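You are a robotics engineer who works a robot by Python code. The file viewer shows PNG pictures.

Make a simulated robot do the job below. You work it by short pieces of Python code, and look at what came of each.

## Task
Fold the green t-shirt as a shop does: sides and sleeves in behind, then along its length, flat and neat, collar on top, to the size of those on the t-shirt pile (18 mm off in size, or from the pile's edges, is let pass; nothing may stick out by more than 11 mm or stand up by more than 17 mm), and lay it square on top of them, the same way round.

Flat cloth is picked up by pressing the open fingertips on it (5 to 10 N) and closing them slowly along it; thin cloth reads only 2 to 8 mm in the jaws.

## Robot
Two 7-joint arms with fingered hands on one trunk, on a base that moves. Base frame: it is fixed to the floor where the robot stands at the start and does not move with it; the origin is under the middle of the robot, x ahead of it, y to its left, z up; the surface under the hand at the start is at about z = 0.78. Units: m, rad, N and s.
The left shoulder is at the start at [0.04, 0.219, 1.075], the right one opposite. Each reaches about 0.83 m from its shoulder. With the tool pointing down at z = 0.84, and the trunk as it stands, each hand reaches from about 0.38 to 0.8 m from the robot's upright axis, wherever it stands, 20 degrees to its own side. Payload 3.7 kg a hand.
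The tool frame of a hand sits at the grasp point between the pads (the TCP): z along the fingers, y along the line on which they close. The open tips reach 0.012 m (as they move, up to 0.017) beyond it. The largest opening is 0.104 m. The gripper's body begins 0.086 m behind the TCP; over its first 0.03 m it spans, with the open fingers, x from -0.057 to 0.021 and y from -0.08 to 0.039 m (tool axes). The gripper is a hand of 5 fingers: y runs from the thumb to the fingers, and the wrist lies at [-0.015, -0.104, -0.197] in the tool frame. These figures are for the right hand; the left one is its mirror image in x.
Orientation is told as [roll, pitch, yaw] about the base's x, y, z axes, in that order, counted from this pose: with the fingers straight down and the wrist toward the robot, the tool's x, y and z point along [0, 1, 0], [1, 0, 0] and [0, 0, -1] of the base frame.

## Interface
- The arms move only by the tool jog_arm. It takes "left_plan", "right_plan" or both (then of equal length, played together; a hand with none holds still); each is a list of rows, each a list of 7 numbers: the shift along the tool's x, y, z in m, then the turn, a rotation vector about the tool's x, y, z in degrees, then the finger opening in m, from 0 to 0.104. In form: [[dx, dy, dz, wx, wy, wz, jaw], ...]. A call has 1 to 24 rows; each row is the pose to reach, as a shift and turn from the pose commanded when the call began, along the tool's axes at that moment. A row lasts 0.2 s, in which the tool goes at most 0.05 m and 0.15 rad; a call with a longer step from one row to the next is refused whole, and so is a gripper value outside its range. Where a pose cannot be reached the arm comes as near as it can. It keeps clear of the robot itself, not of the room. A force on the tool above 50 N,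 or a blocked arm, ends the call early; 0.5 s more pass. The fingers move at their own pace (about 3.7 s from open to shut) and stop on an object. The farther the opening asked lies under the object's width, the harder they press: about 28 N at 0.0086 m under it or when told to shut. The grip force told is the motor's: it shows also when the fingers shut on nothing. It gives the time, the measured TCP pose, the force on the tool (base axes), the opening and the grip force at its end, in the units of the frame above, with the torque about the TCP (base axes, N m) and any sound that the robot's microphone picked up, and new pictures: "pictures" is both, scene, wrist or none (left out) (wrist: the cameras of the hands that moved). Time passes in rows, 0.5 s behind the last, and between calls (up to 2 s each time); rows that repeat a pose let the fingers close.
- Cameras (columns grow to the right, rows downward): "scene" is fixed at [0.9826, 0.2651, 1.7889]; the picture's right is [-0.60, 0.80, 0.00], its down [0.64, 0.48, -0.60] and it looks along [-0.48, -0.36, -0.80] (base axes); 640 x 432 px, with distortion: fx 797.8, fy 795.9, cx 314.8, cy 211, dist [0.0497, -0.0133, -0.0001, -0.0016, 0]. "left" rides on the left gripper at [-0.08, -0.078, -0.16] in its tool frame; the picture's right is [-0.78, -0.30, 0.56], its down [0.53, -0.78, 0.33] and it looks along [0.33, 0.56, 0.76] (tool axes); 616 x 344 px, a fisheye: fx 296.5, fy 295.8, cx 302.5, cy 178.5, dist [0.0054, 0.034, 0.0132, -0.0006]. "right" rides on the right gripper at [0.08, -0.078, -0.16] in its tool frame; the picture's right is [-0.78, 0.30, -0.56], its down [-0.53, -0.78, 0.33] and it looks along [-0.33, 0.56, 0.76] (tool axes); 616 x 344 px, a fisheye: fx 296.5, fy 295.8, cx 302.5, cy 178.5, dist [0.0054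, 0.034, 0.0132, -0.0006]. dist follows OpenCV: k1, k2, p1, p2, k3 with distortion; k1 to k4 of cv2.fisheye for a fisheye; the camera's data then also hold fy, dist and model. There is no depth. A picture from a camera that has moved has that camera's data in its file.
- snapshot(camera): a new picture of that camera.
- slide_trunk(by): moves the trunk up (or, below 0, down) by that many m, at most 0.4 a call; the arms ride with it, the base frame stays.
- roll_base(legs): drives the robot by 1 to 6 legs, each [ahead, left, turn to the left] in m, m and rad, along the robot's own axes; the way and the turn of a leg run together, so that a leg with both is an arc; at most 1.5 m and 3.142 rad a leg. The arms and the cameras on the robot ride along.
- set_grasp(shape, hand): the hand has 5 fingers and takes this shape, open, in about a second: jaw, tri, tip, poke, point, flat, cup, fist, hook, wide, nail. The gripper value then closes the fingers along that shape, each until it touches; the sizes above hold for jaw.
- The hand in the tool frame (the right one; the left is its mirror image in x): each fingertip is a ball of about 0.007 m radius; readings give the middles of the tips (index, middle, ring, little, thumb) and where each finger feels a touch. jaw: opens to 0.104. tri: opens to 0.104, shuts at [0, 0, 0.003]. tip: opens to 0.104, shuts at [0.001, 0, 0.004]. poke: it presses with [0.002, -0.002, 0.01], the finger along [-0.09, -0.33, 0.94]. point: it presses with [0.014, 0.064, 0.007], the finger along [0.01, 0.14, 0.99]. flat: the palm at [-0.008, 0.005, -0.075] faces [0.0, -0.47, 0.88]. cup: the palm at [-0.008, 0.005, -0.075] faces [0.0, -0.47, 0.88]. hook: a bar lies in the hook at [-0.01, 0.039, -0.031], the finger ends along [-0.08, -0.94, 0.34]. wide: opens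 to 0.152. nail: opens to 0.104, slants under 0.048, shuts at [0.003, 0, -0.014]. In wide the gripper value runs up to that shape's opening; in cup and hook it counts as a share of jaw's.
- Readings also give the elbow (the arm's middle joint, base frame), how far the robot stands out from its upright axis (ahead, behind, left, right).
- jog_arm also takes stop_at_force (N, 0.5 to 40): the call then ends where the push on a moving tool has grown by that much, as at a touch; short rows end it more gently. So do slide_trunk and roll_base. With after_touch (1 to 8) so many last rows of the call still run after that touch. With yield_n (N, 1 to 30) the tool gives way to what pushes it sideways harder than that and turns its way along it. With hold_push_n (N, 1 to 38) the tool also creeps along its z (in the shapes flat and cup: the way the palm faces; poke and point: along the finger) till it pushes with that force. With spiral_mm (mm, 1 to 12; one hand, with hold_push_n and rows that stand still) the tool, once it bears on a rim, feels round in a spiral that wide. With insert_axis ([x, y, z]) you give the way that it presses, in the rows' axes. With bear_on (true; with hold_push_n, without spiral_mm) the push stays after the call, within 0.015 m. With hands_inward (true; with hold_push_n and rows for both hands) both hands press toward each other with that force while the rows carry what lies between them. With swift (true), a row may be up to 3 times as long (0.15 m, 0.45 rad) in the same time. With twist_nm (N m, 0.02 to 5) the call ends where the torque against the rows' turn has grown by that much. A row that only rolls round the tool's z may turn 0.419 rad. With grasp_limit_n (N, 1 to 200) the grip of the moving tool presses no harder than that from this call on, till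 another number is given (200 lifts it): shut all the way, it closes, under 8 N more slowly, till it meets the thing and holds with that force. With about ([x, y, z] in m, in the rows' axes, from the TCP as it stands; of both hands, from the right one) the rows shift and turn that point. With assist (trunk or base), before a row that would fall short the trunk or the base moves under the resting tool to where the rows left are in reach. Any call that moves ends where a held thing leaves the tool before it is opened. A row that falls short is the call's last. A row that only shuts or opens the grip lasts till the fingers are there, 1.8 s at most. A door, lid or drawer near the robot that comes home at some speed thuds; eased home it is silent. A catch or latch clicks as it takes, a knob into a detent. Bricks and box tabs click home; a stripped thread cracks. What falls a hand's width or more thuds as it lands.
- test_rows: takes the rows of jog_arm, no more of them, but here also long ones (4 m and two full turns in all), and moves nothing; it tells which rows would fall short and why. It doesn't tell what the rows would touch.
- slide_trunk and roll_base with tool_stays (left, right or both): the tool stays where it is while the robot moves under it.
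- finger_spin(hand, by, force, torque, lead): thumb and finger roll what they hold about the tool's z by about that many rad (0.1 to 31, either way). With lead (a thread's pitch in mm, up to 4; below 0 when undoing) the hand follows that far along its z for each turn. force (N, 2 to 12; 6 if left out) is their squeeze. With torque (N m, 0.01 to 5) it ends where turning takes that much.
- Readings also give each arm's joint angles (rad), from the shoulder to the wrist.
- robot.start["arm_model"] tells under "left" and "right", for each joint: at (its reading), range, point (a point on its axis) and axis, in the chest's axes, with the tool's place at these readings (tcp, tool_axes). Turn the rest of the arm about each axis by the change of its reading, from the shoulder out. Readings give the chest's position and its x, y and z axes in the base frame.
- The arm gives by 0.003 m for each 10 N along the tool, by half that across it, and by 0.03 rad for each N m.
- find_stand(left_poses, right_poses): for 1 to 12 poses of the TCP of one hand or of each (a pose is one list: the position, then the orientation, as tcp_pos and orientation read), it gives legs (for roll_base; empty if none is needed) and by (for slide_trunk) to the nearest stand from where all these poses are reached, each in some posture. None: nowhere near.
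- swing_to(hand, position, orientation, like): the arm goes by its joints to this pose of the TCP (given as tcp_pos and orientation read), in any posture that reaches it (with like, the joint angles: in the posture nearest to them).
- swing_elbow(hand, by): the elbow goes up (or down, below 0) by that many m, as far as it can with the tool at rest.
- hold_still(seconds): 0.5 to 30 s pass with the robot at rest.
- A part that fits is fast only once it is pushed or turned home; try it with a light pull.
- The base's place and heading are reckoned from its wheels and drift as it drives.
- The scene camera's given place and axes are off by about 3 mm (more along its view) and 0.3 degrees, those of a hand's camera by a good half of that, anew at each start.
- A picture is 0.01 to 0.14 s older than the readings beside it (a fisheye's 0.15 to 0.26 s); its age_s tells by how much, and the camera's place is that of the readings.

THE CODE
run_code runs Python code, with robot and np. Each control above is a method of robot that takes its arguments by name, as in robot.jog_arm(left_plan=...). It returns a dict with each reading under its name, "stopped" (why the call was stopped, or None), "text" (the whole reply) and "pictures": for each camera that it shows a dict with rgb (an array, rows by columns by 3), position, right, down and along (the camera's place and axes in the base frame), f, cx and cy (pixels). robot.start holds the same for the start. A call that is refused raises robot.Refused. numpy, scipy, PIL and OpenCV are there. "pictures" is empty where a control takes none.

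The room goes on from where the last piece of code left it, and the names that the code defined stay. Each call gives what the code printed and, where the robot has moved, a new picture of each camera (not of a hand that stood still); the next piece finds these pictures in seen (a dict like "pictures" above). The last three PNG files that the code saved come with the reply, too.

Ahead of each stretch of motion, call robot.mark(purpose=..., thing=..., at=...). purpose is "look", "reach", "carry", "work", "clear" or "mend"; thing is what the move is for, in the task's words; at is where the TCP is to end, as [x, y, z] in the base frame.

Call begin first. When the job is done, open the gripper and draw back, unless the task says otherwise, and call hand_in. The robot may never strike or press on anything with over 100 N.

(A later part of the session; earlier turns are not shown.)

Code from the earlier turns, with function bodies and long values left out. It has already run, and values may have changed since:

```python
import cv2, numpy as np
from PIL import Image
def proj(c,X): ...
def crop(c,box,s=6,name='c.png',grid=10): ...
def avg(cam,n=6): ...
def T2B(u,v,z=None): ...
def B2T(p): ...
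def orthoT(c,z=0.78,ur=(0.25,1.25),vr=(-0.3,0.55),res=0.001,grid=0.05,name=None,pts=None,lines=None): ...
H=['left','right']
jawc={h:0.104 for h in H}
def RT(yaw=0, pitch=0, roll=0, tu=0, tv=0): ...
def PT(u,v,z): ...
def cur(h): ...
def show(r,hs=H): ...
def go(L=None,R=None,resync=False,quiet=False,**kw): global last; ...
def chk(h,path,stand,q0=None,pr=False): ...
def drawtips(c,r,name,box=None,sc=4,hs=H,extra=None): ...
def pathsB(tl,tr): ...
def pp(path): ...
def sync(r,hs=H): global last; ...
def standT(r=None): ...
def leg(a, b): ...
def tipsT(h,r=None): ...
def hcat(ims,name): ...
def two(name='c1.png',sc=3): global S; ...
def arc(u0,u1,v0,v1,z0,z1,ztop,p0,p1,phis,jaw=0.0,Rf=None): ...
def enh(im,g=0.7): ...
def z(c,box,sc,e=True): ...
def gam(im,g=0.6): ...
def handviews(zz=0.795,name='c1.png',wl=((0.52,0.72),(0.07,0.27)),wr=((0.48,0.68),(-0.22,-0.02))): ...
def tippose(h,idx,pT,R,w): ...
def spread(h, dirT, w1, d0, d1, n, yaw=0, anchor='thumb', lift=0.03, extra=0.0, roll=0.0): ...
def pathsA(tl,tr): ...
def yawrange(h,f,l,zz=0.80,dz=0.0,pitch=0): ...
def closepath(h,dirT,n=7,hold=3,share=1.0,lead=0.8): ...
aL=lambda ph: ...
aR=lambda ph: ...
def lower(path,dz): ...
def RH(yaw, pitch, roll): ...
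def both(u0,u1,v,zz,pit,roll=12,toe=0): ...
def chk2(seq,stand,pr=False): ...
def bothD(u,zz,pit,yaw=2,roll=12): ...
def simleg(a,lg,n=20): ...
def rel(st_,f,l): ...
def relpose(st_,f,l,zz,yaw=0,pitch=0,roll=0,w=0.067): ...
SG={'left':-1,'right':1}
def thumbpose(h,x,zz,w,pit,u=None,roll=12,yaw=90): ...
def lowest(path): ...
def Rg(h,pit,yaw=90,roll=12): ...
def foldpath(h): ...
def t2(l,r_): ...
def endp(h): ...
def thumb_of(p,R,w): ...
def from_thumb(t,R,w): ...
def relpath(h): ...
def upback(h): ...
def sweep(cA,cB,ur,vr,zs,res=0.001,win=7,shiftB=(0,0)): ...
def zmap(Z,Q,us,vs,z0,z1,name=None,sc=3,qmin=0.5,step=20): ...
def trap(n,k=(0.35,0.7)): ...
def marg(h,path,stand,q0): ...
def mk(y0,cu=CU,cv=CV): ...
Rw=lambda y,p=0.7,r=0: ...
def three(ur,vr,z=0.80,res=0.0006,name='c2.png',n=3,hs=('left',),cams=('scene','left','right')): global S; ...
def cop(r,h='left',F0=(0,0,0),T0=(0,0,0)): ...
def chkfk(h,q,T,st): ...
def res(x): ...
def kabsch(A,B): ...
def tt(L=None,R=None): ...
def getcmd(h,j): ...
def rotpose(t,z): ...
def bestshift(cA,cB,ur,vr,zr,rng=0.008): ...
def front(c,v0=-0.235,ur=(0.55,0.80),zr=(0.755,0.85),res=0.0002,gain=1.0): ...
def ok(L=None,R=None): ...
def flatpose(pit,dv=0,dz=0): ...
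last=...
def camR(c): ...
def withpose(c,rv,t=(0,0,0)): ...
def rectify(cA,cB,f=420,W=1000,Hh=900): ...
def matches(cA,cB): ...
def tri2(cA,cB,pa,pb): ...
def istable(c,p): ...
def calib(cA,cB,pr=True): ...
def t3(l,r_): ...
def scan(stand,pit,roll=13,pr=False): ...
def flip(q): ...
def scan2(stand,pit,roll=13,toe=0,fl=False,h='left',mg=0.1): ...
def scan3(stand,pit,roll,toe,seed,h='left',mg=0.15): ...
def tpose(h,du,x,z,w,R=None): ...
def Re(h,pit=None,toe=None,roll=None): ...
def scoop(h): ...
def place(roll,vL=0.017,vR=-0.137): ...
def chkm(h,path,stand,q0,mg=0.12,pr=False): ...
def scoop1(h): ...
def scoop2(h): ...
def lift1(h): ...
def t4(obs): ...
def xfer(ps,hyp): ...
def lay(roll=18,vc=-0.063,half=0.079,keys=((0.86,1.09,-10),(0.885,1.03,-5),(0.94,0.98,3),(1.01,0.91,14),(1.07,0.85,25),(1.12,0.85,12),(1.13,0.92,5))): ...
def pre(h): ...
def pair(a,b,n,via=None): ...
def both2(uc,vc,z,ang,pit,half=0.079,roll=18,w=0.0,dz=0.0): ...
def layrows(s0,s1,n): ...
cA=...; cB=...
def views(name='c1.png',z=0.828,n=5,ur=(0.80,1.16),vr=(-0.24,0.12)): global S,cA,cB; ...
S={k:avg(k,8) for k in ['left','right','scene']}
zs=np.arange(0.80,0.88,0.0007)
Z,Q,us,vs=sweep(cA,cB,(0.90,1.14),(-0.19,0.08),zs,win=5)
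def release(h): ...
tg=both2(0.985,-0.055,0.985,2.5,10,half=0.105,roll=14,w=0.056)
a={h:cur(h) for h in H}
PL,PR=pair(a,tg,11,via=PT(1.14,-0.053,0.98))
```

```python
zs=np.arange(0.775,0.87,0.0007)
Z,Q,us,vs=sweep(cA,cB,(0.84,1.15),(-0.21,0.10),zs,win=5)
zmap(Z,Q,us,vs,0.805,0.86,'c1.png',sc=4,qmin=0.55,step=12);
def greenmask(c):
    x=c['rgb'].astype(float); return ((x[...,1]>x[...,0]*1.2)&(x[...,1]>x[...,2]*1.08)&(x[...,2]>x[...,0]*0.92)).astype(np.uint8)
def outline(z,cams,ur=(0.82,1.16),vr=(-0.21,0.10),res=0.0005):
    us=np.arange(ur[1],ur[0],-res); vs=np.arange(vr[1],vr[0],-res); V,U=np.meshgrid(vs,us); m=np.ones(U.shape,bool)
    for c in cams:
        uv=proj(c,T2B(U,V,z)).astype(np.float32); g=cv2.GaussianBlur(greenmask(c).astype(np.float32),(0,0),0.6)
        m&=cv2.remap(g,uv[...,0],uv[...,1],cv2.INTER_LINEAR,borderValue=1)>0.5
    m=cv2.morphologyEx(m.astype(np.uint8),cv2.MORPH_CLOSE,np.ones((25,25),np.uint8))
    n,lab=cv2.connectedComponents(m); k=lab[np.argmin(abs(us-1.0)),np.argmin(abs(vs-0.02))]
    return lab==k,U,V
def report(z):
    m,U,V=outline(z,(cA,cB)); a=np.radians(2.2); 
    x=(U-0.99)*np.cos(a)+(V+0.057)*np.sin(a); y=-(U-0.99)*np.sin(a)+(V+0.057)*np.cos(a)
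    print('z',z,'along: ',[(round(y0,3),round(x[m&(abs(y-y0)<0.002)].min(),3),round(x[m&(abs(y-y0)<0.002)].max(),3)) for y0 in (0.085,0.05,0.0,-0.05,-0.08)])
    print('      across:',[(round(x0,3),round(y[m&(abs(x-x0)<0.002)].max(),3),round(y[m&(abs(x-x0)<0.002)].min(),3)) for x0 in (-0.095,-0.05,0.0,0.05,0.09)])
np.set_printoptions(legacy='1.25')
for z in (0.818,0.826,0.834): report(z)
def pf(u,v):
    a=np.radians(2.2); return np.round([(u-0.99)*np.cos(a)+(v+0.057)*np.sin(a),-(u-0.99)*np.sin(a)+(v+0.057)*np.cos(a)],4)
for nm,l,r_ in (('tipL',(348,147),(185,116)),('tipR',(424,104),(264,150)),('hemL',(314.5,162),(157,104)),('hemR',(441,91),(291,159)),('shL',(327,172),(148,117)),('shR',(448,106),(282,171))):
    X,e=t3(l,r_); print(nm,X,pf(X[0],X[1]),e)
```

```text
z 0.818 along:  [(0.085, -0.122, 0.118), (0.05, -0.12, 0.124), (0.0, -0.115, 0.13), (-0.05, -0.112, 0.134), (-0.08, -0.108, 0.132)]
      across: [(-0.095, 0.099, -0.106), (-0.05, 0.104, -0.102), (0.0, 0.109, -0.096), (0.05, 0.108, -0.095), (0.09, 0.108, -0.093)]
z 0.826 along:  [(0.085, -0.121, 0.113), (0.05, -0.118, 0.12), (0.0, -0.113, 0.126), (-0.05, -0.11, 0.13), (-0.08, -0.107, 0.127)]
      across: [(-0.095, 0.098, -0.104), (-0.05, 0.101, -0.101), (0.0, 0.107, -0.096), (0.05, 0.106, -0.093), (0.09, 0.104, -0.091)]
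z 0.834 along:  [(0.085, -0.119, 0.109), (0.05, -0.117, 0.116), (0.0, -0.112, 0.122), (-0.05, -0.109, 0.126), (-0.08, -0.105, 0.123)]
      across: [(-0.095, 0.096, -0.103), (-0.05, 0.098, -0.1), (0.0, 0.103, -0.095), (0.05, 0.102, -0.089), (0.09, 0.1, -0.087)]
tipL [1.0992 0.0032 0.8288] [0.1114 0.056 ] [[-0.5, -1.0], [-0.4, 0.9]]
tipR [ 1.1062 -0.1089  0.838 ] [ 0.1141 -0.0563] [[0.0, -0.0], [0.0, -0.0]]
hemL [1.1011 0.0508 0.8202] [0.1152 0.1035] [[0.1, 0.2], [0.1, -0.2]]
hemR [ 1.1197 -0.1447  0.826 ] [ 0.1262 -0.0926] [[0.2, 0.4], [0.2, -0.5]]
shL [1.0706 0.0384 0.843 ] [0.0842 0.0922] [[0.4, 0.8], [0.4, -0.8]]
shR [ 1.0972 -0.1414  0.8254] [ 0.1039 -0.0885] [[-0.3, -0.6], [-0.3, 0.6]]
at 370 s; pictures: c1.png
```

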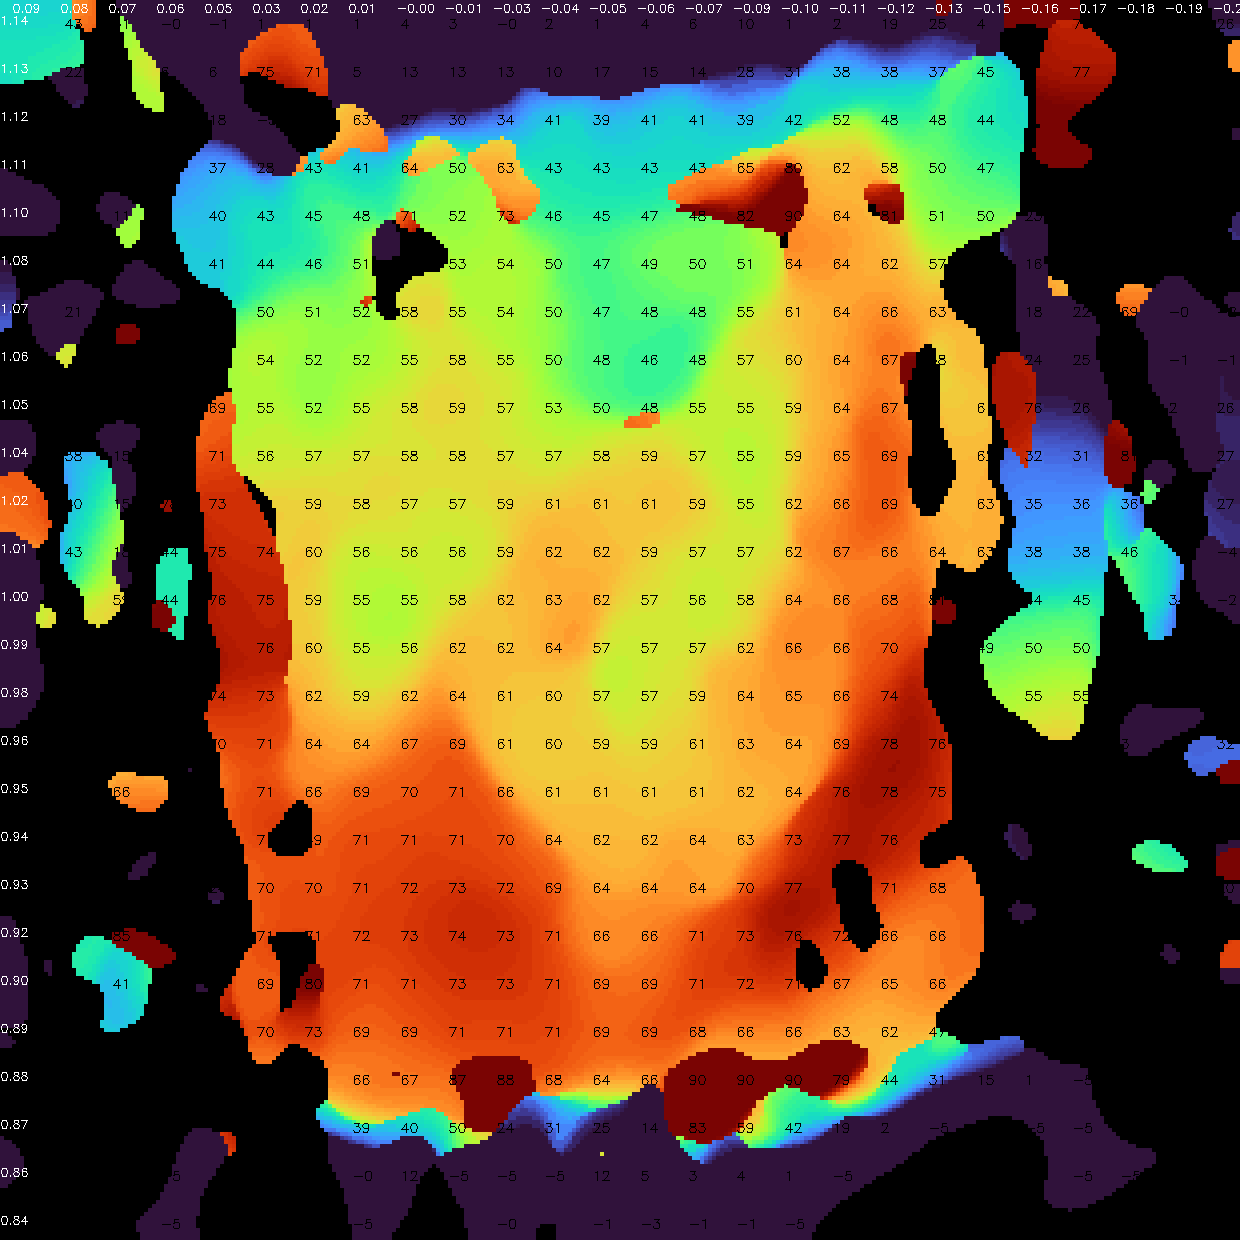

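```python
AP=np.radians(2.2)
def PF(x,y,z): return PT(0.99+x*np.cos(AP)-y*np.sin(AP),-0.057+x*np.sin(AP)+y*np.cos(AP),z)
Rs=lambda h,pit=-10,roll=20:RT(yaw=2.2,pitch=pit,roll=SG[h]*roll)
XY={'left':(0.062,0.068),'right':(0.072,-0.066)}
def thp(h,dx,z,dy=0,w=0.08): return (from_thumb(PF(XY[h][0]+dx,XY[h][1]+dy,z),Rs(h),w),Rs(h),w)
tg={h:thp(h,0,0.852) for h in H}
PL,PR=pair({h:cur(h) for h in H},tg,10,via=(tg['left'][0]+tg['right'][0])/2+np.array([0,0,0.07]))
zz=np.r_[0.847,0.842,0.838,np.arange(0.835,0.818,-0.001)]
if ok(PL+[thp('left',0,0.822),thp('left',0.03,0.822)],PR+[thp('right',0,0.822),thp('right',0.03,0.822)]):
    robot.mark(purpose="mend",thing="green t-shirt: draw the top half forward so the collar covers the hem",at=[float(x) for x in thp('left',0.02,0.83)[0]])
    r=go(PL,PR); Fz0={h:np.array(r[h+'_force']) for h in H}
    views(n=4,z=0.83,ur=(0.92,1.18),name='c1.png')
    r=go([thp('left',0,z) for z in zz],[thp('right',0,z) for z in zz],stop_at_force=1.5)
    print(Fz0)
```

```text
t 372.1 stopped None
left T [1.096  0.0181 0.861 ] cmdT [1.0956 0.0161 0.863 ] rpyT [-19.8 -10.    2.1] F [0.5, 0.3, -0.4] w 0.0812 gf 0.1
   tipsT [[1.143, 0.0129, 0.8671], [1.1439, 0.0285, 0.8618], [1.1428, 0.0461, 0.8595], [1.049, 0.0158, 0.8491]] q [1.431, 0.841, -1.571, 1.358, 1.901, -0.627, -0.063]
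right T [ 1.1108 -0.1171  0.8613] cmdT [ 1.1108 -0.1194  0.863 ] rpyT [19.9 -9.8  2.4] F [0.4, 0.0, -0.9] w 0.0798 gf 0.1
   tipsT [[1.1562, -0.1081, 0.8674], [1.1588, -0.1243, 0.8614], [1.1598, -0.1416, 0.8594], [1.0637, -0.1177, 0.8499]] q [1.71, 0.089, -1.944, 1.604, 0.798, -1.333, 2.286]
n 117 table 8 x [-0.8  4.2  4.   2.2 -2.7 -5.9  6.2 -2.  -0.7 -0.4] med res px 0.19
t 373.6 stopped stopped in row 5 (right hand): the force on the tool changed by as much as was asked; the commanded pose now lies on the row's line, as far along as the tool got
left T [1.0955 0.0178 0.8457] cmdT [1.0955 0.0178 0.8457] rpyT [-19.8  -9.9   2.1] F [0.2, 0.5, 0.1] w 0.0815 gf 0.1
   tipsT [[1.1424, 0.0125, 0.8518], [1.1434, 0.0281, 0.8465], [1.1422, 0.0458, 0.8441], [1.0485, 0.0155, 0.8338]] q [1.396, 0.834, -1.564, 1.346, 1.899, -0.607, -0.084]
right T [ 1.1109 -0.1166  0.8457] cmdT [ 1.1109 -0.1166  0.8457] rpyT [19.9 -9.7  2.4] F [0.1, 0.2, 0.5] w 0.0791 gf 0.0
   tipsT [[1.1563, -0.1075, 0.8517], [1.159, -0.1238, 0.8457], [1.1599, -0.141, 0.8437], [1.0638, -0.1172, 0.8344]] q [1.688, 0.079, -1.974, 1.588, 0.777, -1.312, 2.311]
{'left': array([ 0.5,  0.3, -0.4]), 'right': array([ 0.4,  0. , -0.9])}
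at 374 s; pictures: scene, right, left, c1.png
```

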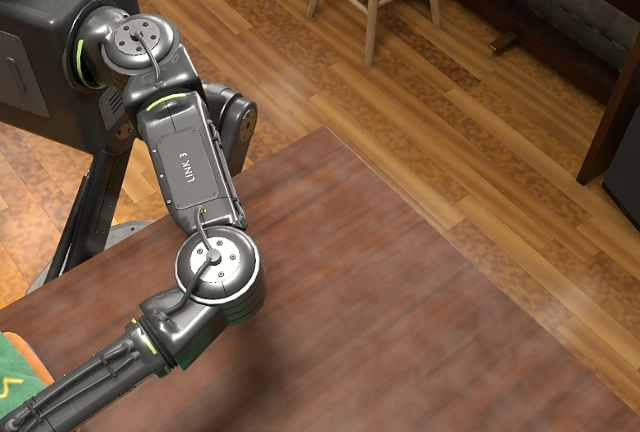

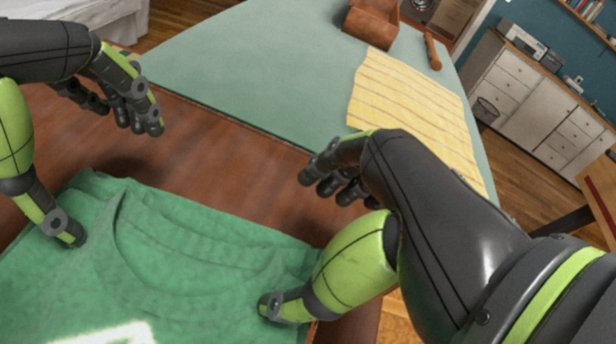

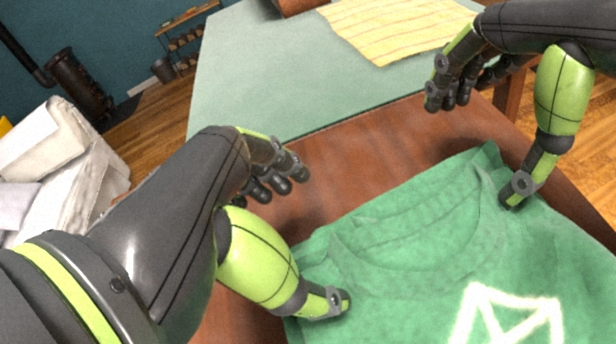

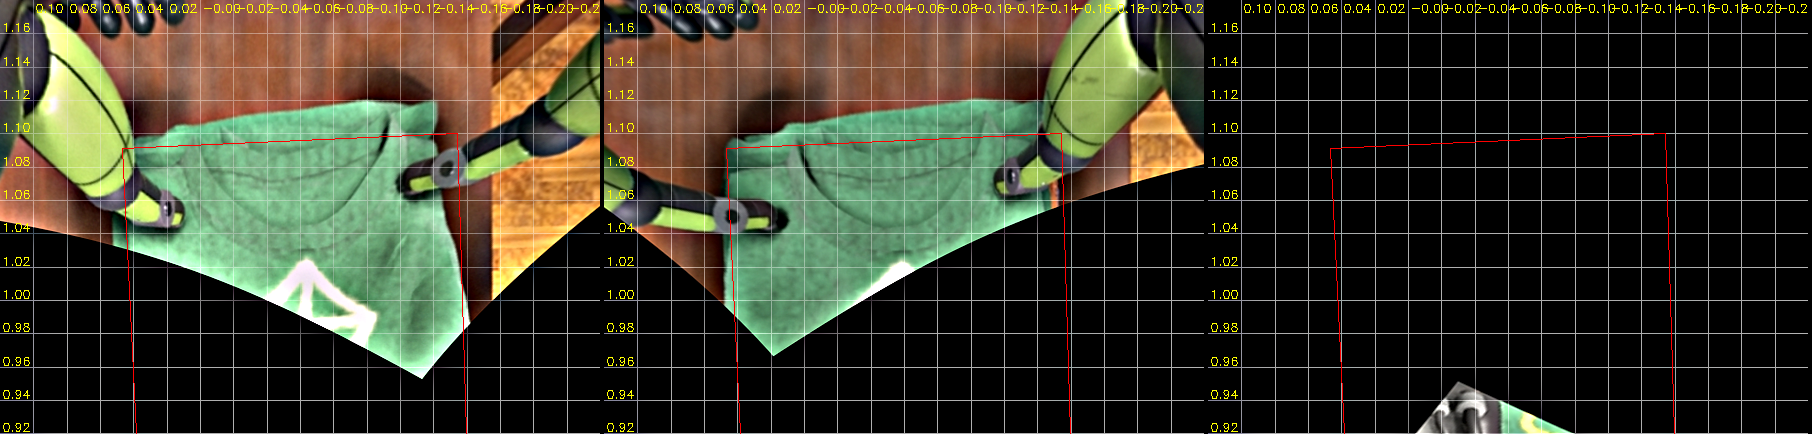

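```python
views(n=4,z=0.826,ur=(1.0,1.16),name='c0.png'); before={k:S[k] for k in S}; bA,bB=cA,cB
ex_=PF(1,0,0)-PF(0,0,0); ey_=PF(0,1,0)-PF(0,0,0); ez_=np.array([0,0,1.])
def rel_(h,steps): 
    p,R,w=cur(h); return [(p+ex_*a+ey_*b+ez_*c,R,w if w_ is None else w_) for a,b,c,w_ in steps]
PL=rel_('left',[(0.010*t,0,-0.0006,0.084) for t in (0.15,0.45,0.8,1.0)]); PR=rel_('right',[(0.010*t,0,0.0003,0.084) for t in (0.15,0.45,0.8,1.0)])
r=go(PL,PR)
def cmp(name='c1.png',z=0.826,ur=(1.0,1.16),vr=(-0.18,0.08)):
    global S
    S={k:avg(k,4) for k in ['left','right','scene']}
    rows=[np.hstack([enh(orthoT(D[k],z=z,ur=ur,vr=vr,res=0.00035,grid=0.02),0.3) for k in ('left','right')]) for D in (before,S)]
    Image.fromarray(np.vstack(rows)).save(name)
    hcat([orthoT(D['scene'],z=0.83,ur=(0.84,0.96),vr=(-0.19,0.06),res=0.0004,grid=0.02) for D in (before,S)],'c2.png')
cmp()
```

```text
n 108 table 11 x [-0.2  5.8  3.4 -2.3 -3.4 -4.9  5.1 -0.4 -1.5 -0. ] med res px 0.22
t 374.9 stopped None
left T [1.1054 0.0178 0.8449] cmdT [1.1055 0.0182 0.8451] rpyT [-19.8  -9.9   2.1] F [-0.1, 0.4, -0.2] w 0.0858 gf 0.1
   tipsT [[1.1539, 0.0131, 0.8516], [1.1548, 0.0278, 0.846], [1.1552, 0.0465, 0.8443], [1.0556, 0.0145, 0.834]] q [1.391, 0.799, -1.553, 1.3, 1.908, -0.618, -0.099]
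right T [ 1.1214 -0.117   0.8459] cmdT [ 1.1209 -0.1162  0.846 ] rpyT [19.9 -9.7  2.4] F [-0.1, 0.2, 0.0] w 0.0833 gf 0.1
   tipsT [[1.1692, -0.1072, 0.8526], [1.1723, -0.1241, 0.8466], [1.1726, -0.1409, 0.8447], [1.0716, -0.1171, 0.8342]] q [1.684, 0.089, -1.972, 1.566, 0.775, -1.292, 2.286]
at 375 s; pictures: scene, right, left, c0.png, c1.png, c2.png
```

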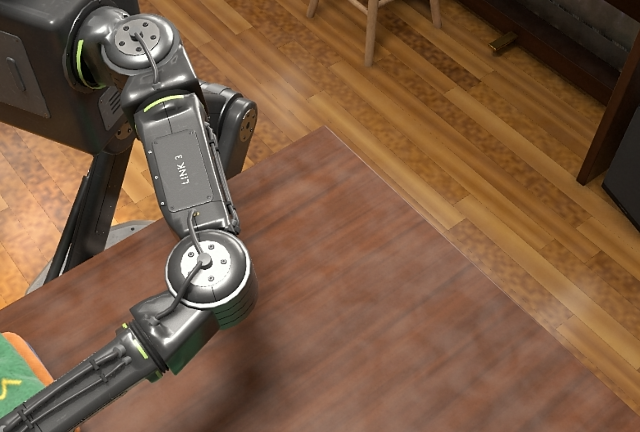

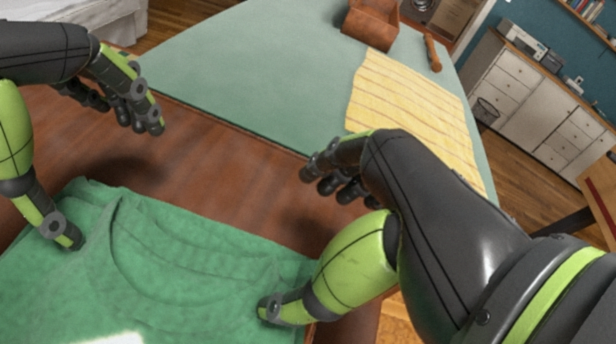

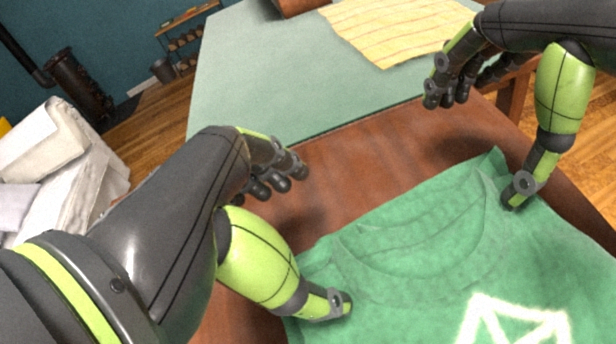

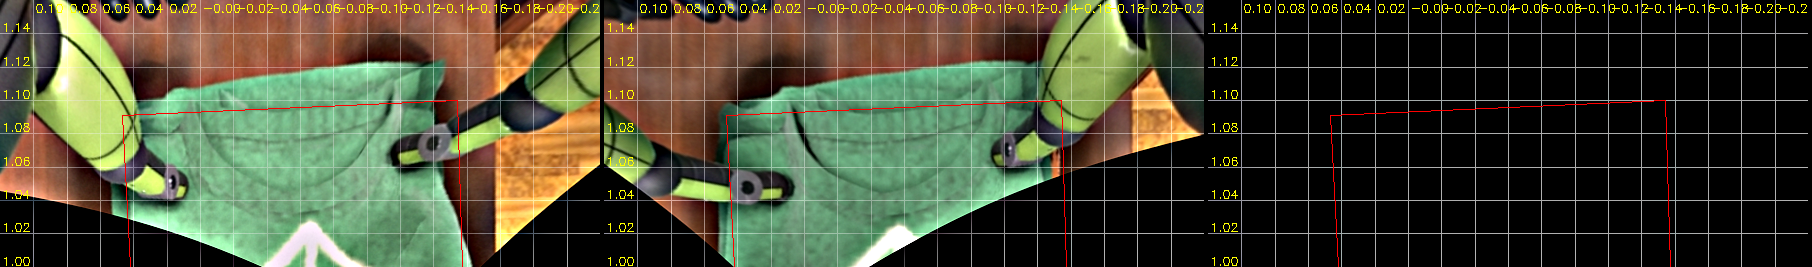

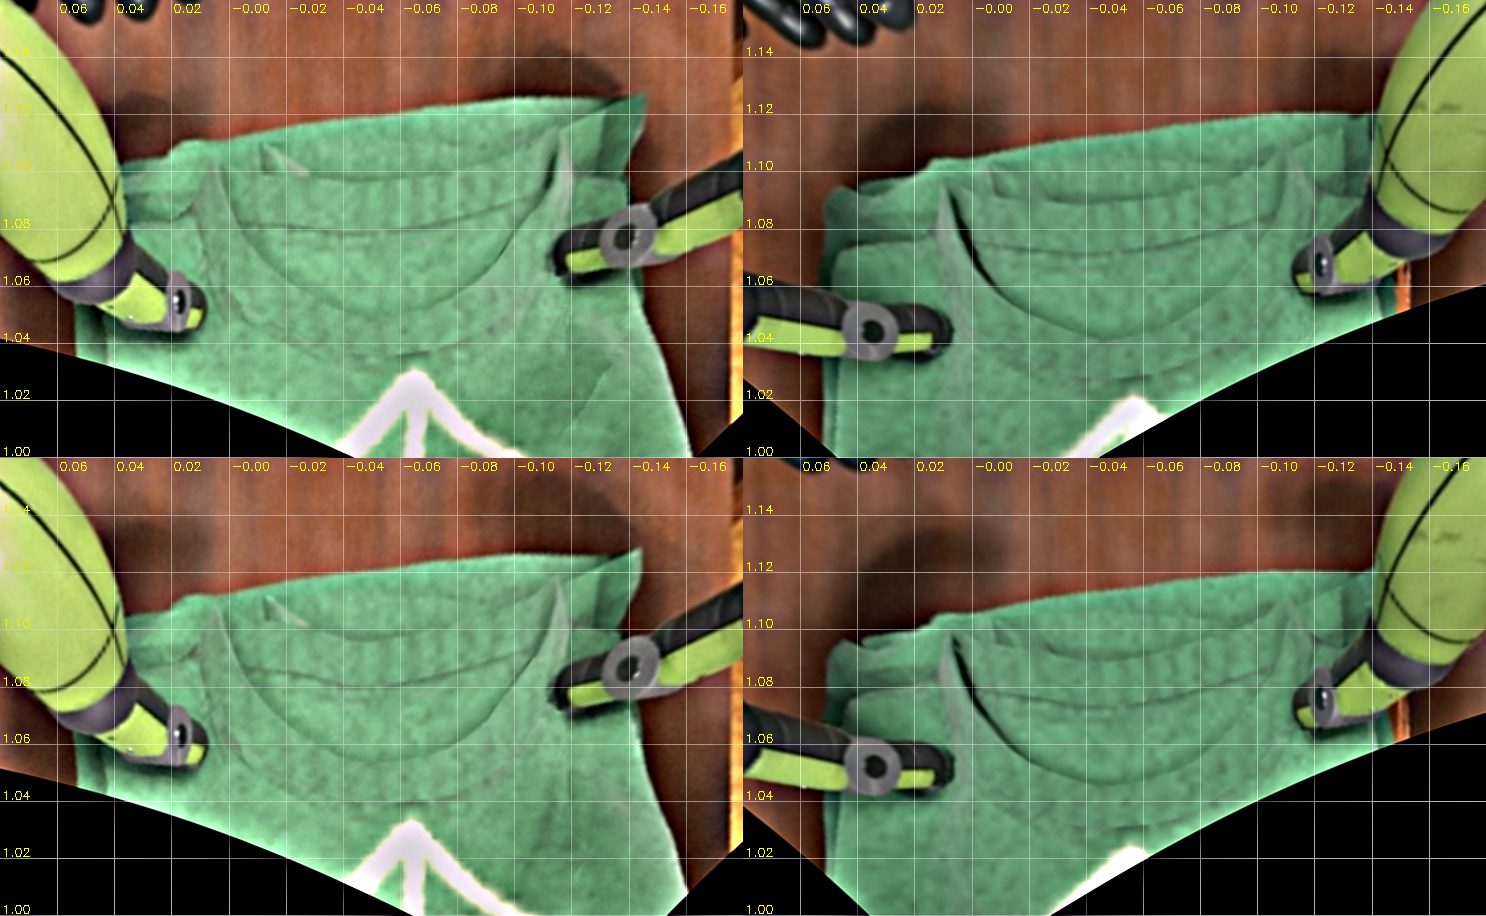

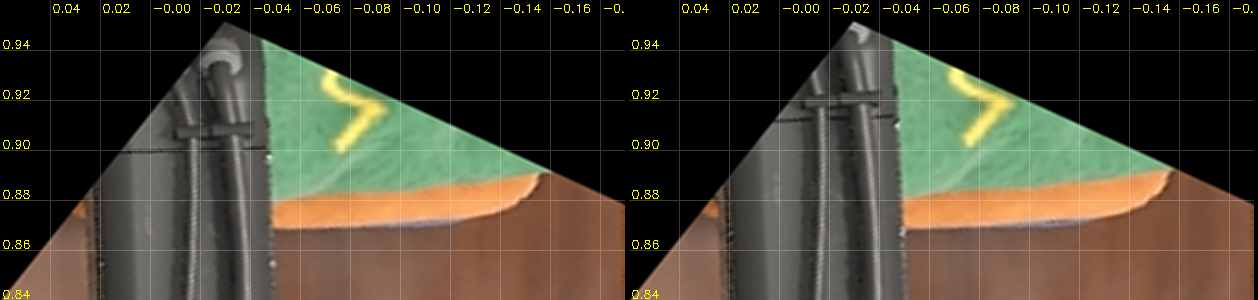

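```python
show(last)
S={k:avg(k,4) for k in ['left','right','scene']}
Image.fromarray(np.hstack([cv2.resize(S[k]['rgb'],None,fx=1.5,fy=1.5,interpolation=cv2.INTER_CUBIC) for k in ('left','right')])).save('c1.png')
Image.fromarray(cv2.resize(S['scene']['rgb'],None,fx=2,fy=2,interpolation=cv2.INTER_CUBIC)).save('c2.png')
P=[(0.866,0.036),(1.091,0.047),(1.100,-0.154),(0.872,-0.161)]; ln=[(P[i],P[(i+1)%4]) for i in range(4)]
hcat([enh(orthoT(S[k],z=0.828,ur=(0.80,1.18),vr=(-0.24,0.12),res=0.0006,grid=0.02,lines=ln),0.3) for k in ('left','right','scene')],'c3.png')
```

```text
t 374.9 stopped None
left T [1.1054 0.0178 0.8449] cmdT [1.1055 0.0182 0.8451] rpyT [-19.8  -9.9   2.1] F [-0.1, 0.4, -0.2] w 0.0858 gf 0.1
   tipsT [[1.1539, 0.0131, 0.8516], [1.1548, 0.0278, 0.846], [1.1552, 0.0465, 0.8443], [1.0556, 0.0145, 0.834]] q [1.391, 0.799, -1.553, 1.3, 1.908, -0.618, -0.099]
right T [ 1.1214 -0.117   0.8459] cmdT [ 1.1209 -0.1162  0.846 ] rpyT [19.9 -9.7  2.4] F [-0.1, 0.2, 0.0] w 0.0833 gf 0.1
   tipsT [[1.1692, -0.1072, 0.8526], [1.1723, -0.1241, 0.8466], [1.1726, -0.1409, 0.8447], [1.0716, -0.1171, 0.8342]] q [1.684, 0.089, -1.972, 1.566, 0.775, -1.292, 2.286]
at 375 s; pictures: c1.png, c2.png, c3.png
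```

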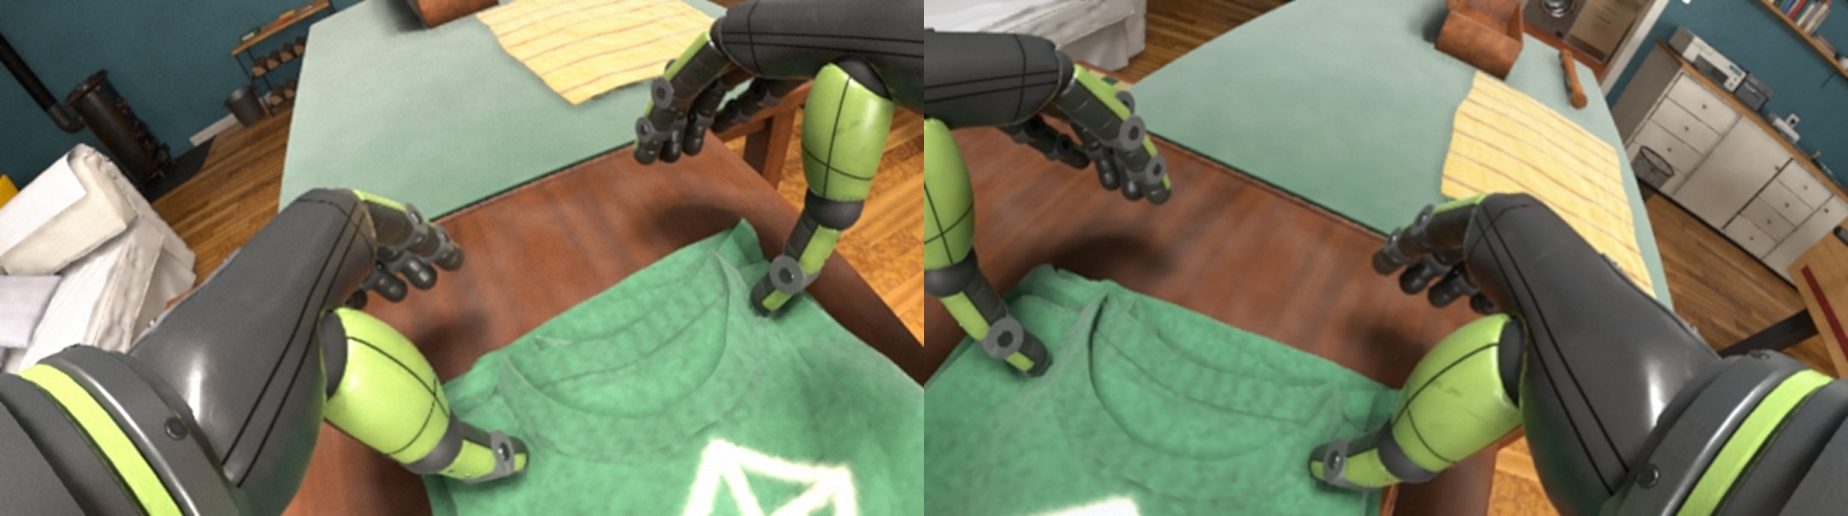

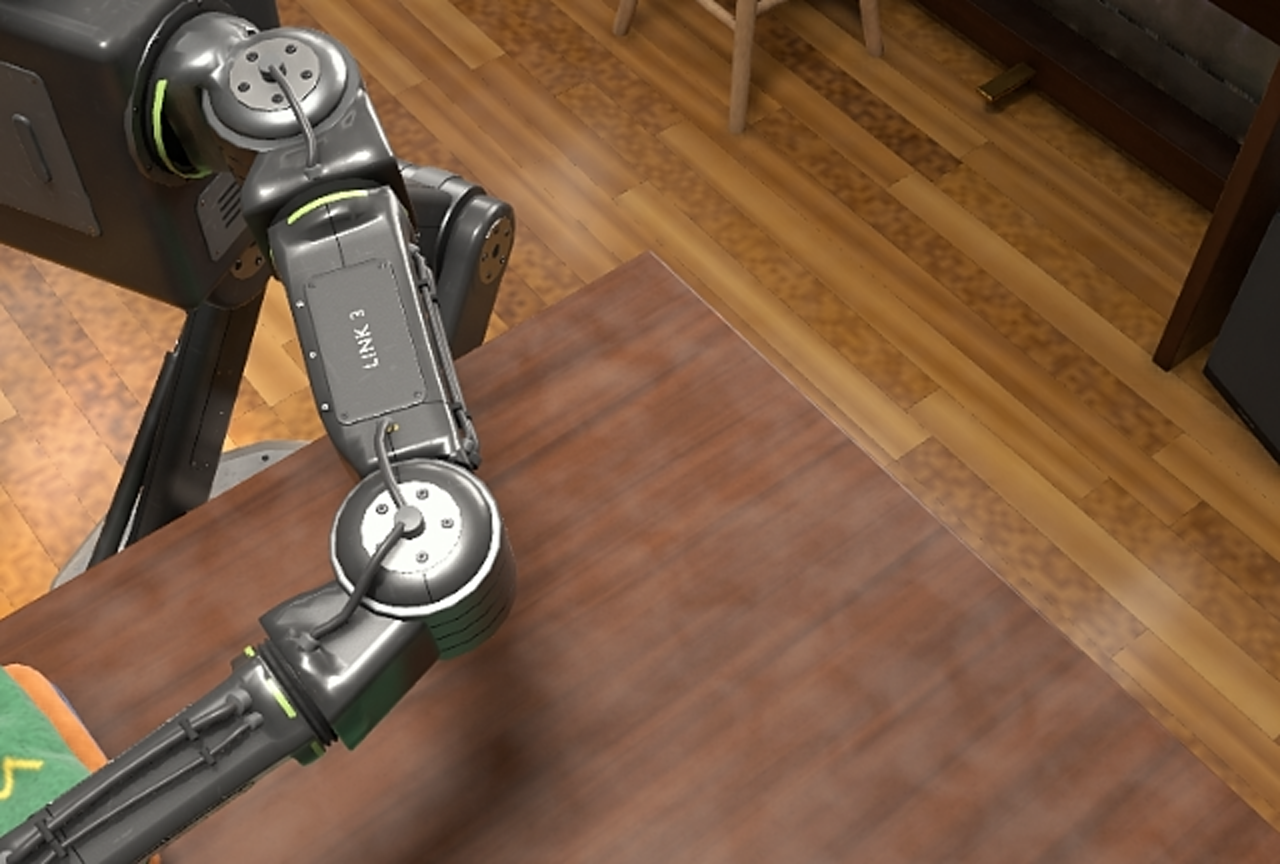

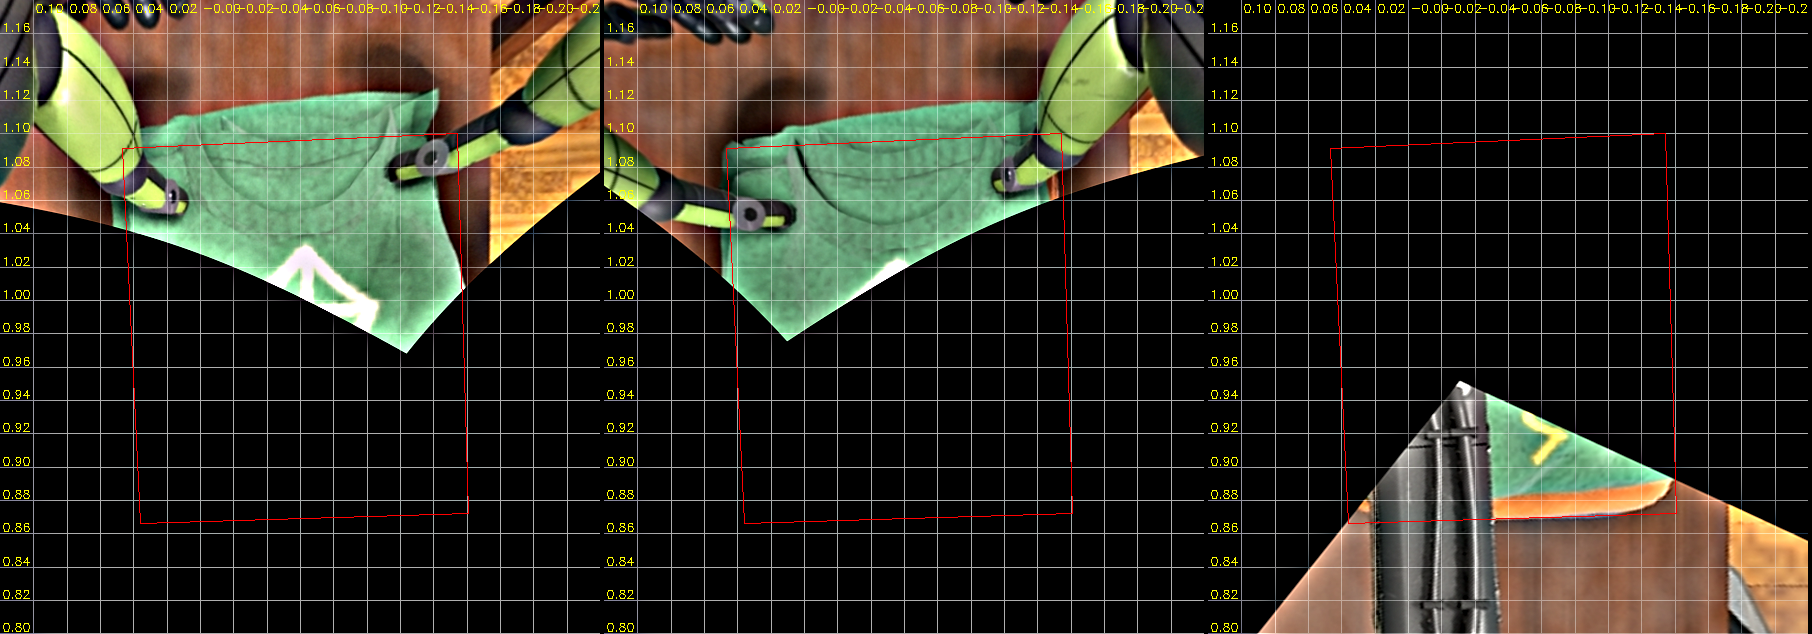

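```python
A=S['left']['rgb'][130:344,270:616]; B=S['right']['rgb'][150:344,0:346]
Image.fromarray(enh(cv2.resize(A,None,fx=4.5,fy=4.5,interpolation=cv2.INTER_CUBIC),0.3)).save('c1.png')
Image.fromarray(enh(cv2.resize(B,None,fx=4.5,fy=4.5,interpolation=cv2.INTER_CUBIC),0.3)).save('c2.png')
```

```text
at 375 s; pictures: c1.png, c2.png
```

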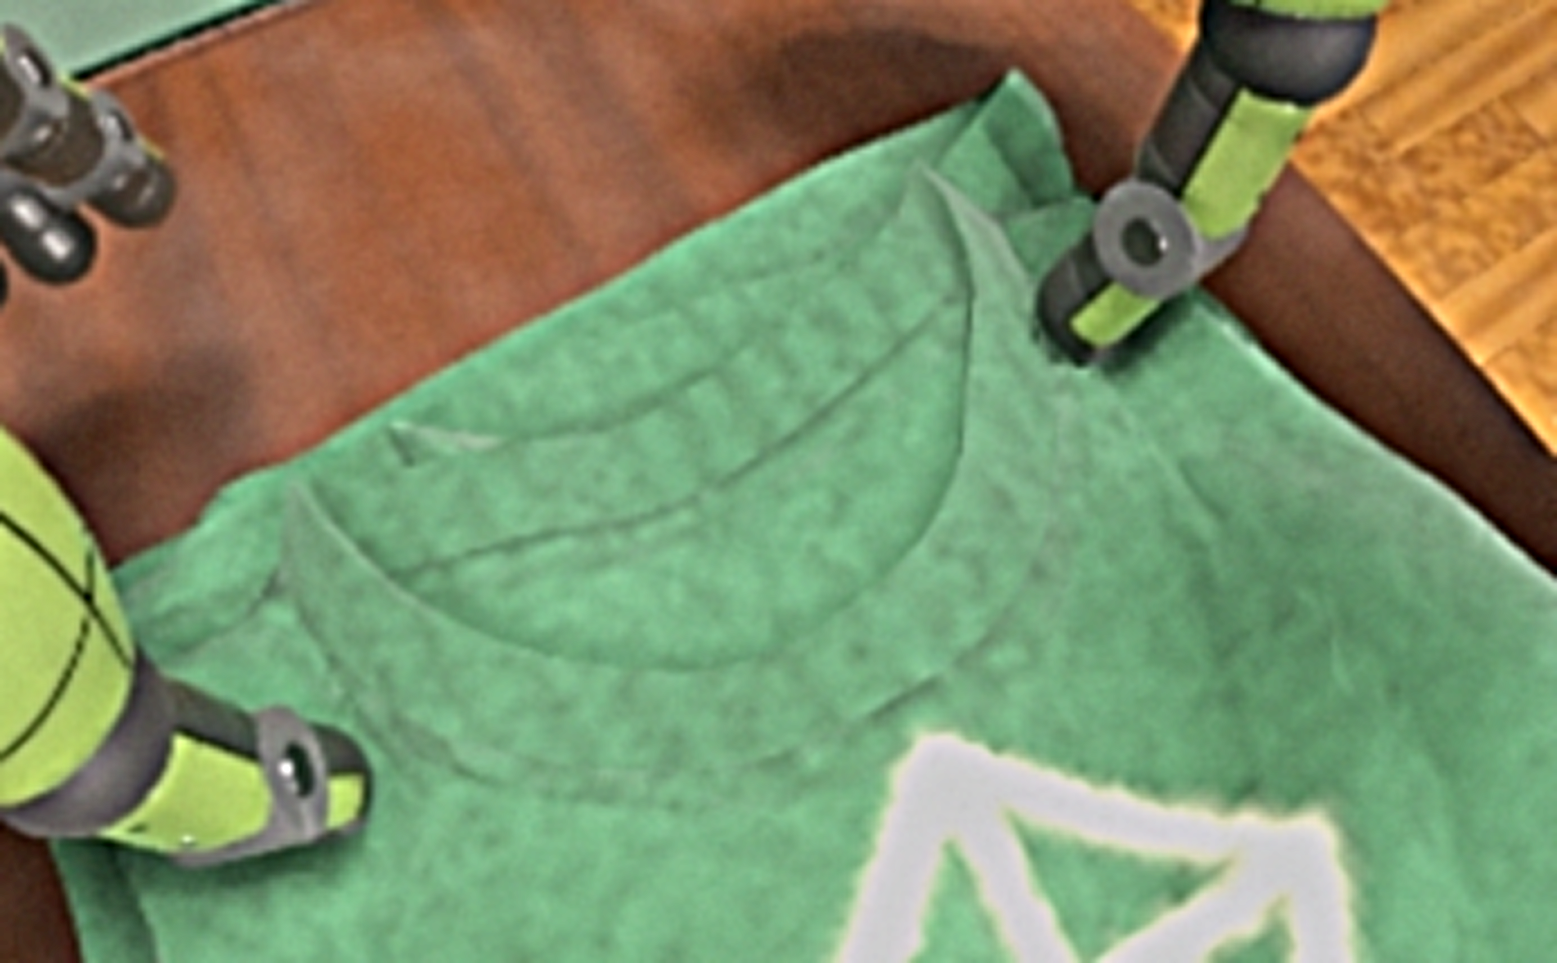

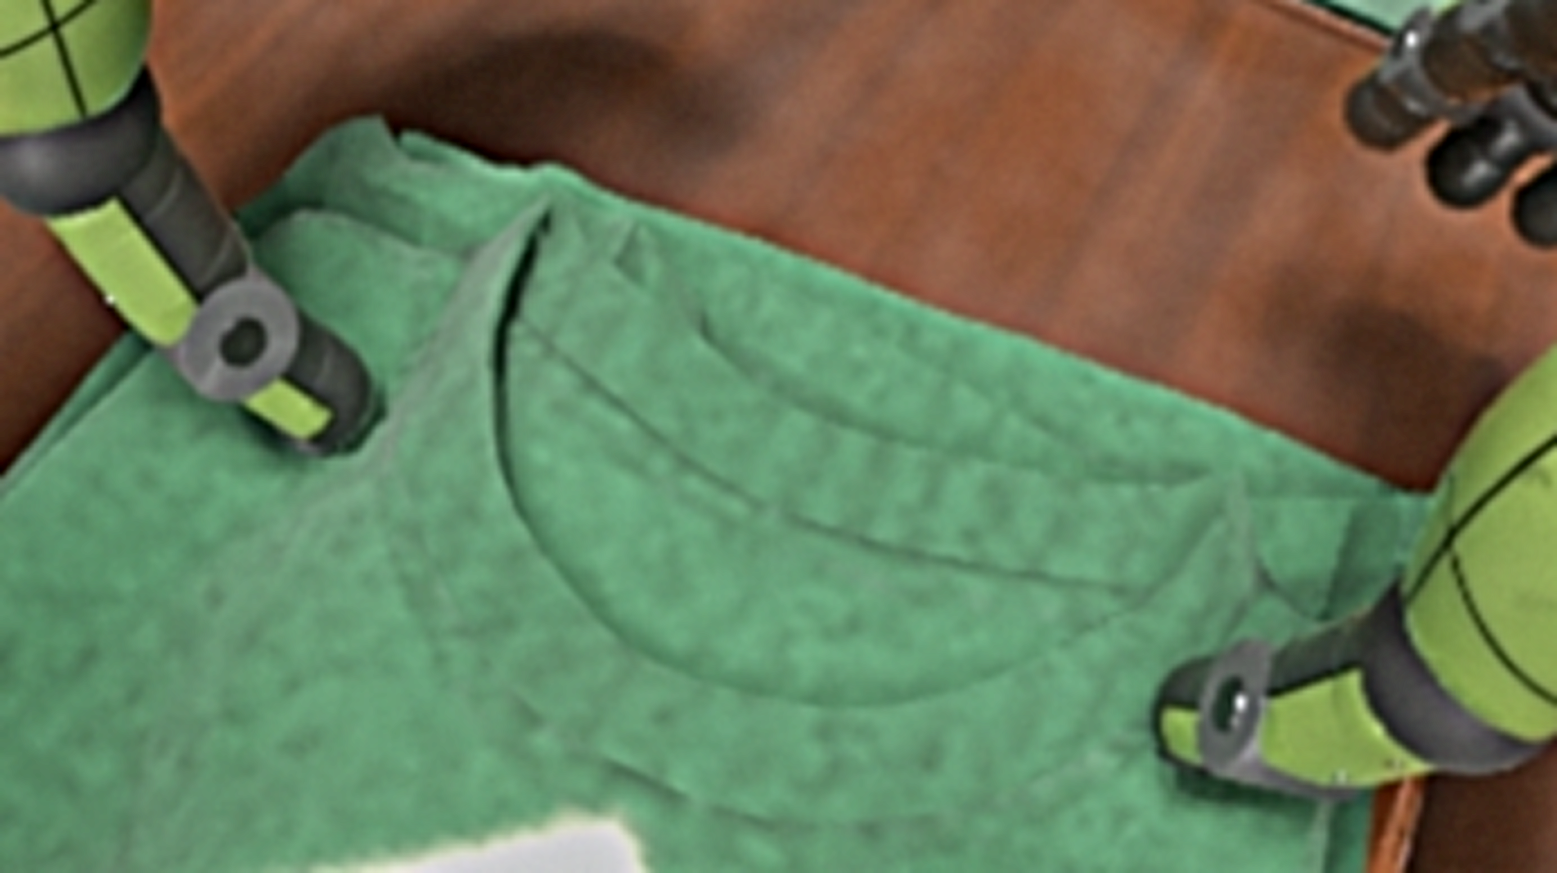

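```python
before={k:S[k] for k in S}
L=rel_('left',[(0,0,-0.0015,None),(0.001,0,-0.0018,None),(0.003,0,-0.0018,None),(0.005,0,-0.0018,None),(0.007,0,-0.0018,None),(0.007,0,-0.0018,None),(0.007,0,-0.0018,None)])
R=rel_('right',[(0,0,-0.0015,None),(0.0015,0,-0.0018,None),(0.004,0,-0.0018,None),(0.007,0,-0.0018,None),(0.009,0,-0.0018,None),(0.009,0,-0.0018,None),(0.009,0,-0.0018,None)])
print(jawc)
if ok(L,R):
    robot.mark(purpose='work',thing='green t-shirt: draw the collar end level with the hem',at=list(map(float,R[-1][0])))
    r=go(L,R)
    print(r['text'][-900:])
    cmp()
```

```text
{'left': 0.084, 'right': 0.084}
t 376.8 stopped None
left T [1.1122 0.0187 0.843 ] cmdT [1.1125 0.0184 0.8433] rpyT [-19.8  -9.9   2.1] F [-0.3, 0.1, -0.3] w 0.0847 gf 0.0
   tipsT [[1.1607, 0.0139, 0.8497], [1.1616, 0.0287, 0.8441], [1.162, 0.0474, 0.8424], [1.0641, 0.016, 0.8319]] q [1.384, 0.777, -1.543, 1.264, 1.915, -0.625, -0.117]
right T [ 1.1298 -0.1162  0.8442] cmdT [ 1.1299 -0.1158  0.8442] rpyT [19.9 -9.8  2.4] F [0.3, 0.0, -0.2] w 0.0847 gf 0.0
   tipsT [[1.1776, -0.1064, 0.8509], [1.1807, -0.1234, 0.845], [1.1809, -0.1402, 0.8431], [1.081, -0.1173, 0.8327]] q [1.677, 0.096, -1.972, 1.545, 0.77, -1.272, 2.269]
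cp_pos: [1.0619, -0.4028, 0.8442]
right_orientation: [0.347, -0.171, -0.218]
right_force: [0.3, 0.0, -0.2]
right_mean force: [0.27, 0.07, -0.27]
right_wrist_torque: [0.02, 0.04, 0.01]
right_grip_width: 0.0847
right_grasp_force: 0.0
right_shape: jaw
right_fingertips: [[0.0068, 0.0486, 0.0041], [-0.0114, 0.05, 0.0042], [-0.0278, 0.0492, 0.0002], [-0.043, 0.0494, -0.0149], [-0.0001, -0.05, 0.0032]]
right_joint angles: [1.677, 0.096, -1.972, 1.545, 0.77, -1.272, 2.269]
right_elbow: [0.9159, -0.7172, 1.1078]
left joints allow a turn about the tool's z of: [0.873, -2.269]
right joints allow a turn about the tool's z of: [1.745, -3.316]
trunk travel left (down, up): [-0.32, 0.152]
robot x, y, heading: [0.5174, -0.5734, 0.234]
stands out: [0.69, 0.39, 0.48, 0.31]
chest position: [0.5105, -0.5837, 1.0831]
chest axes: [[0.9734, 0.2291, 0.0071], [-0.2291, 0.9734, 0.0081], [-0.005, -0.0095, 0.9999]]
at 379 s; pictures: scene, right, left, c1.png, c2.png
```

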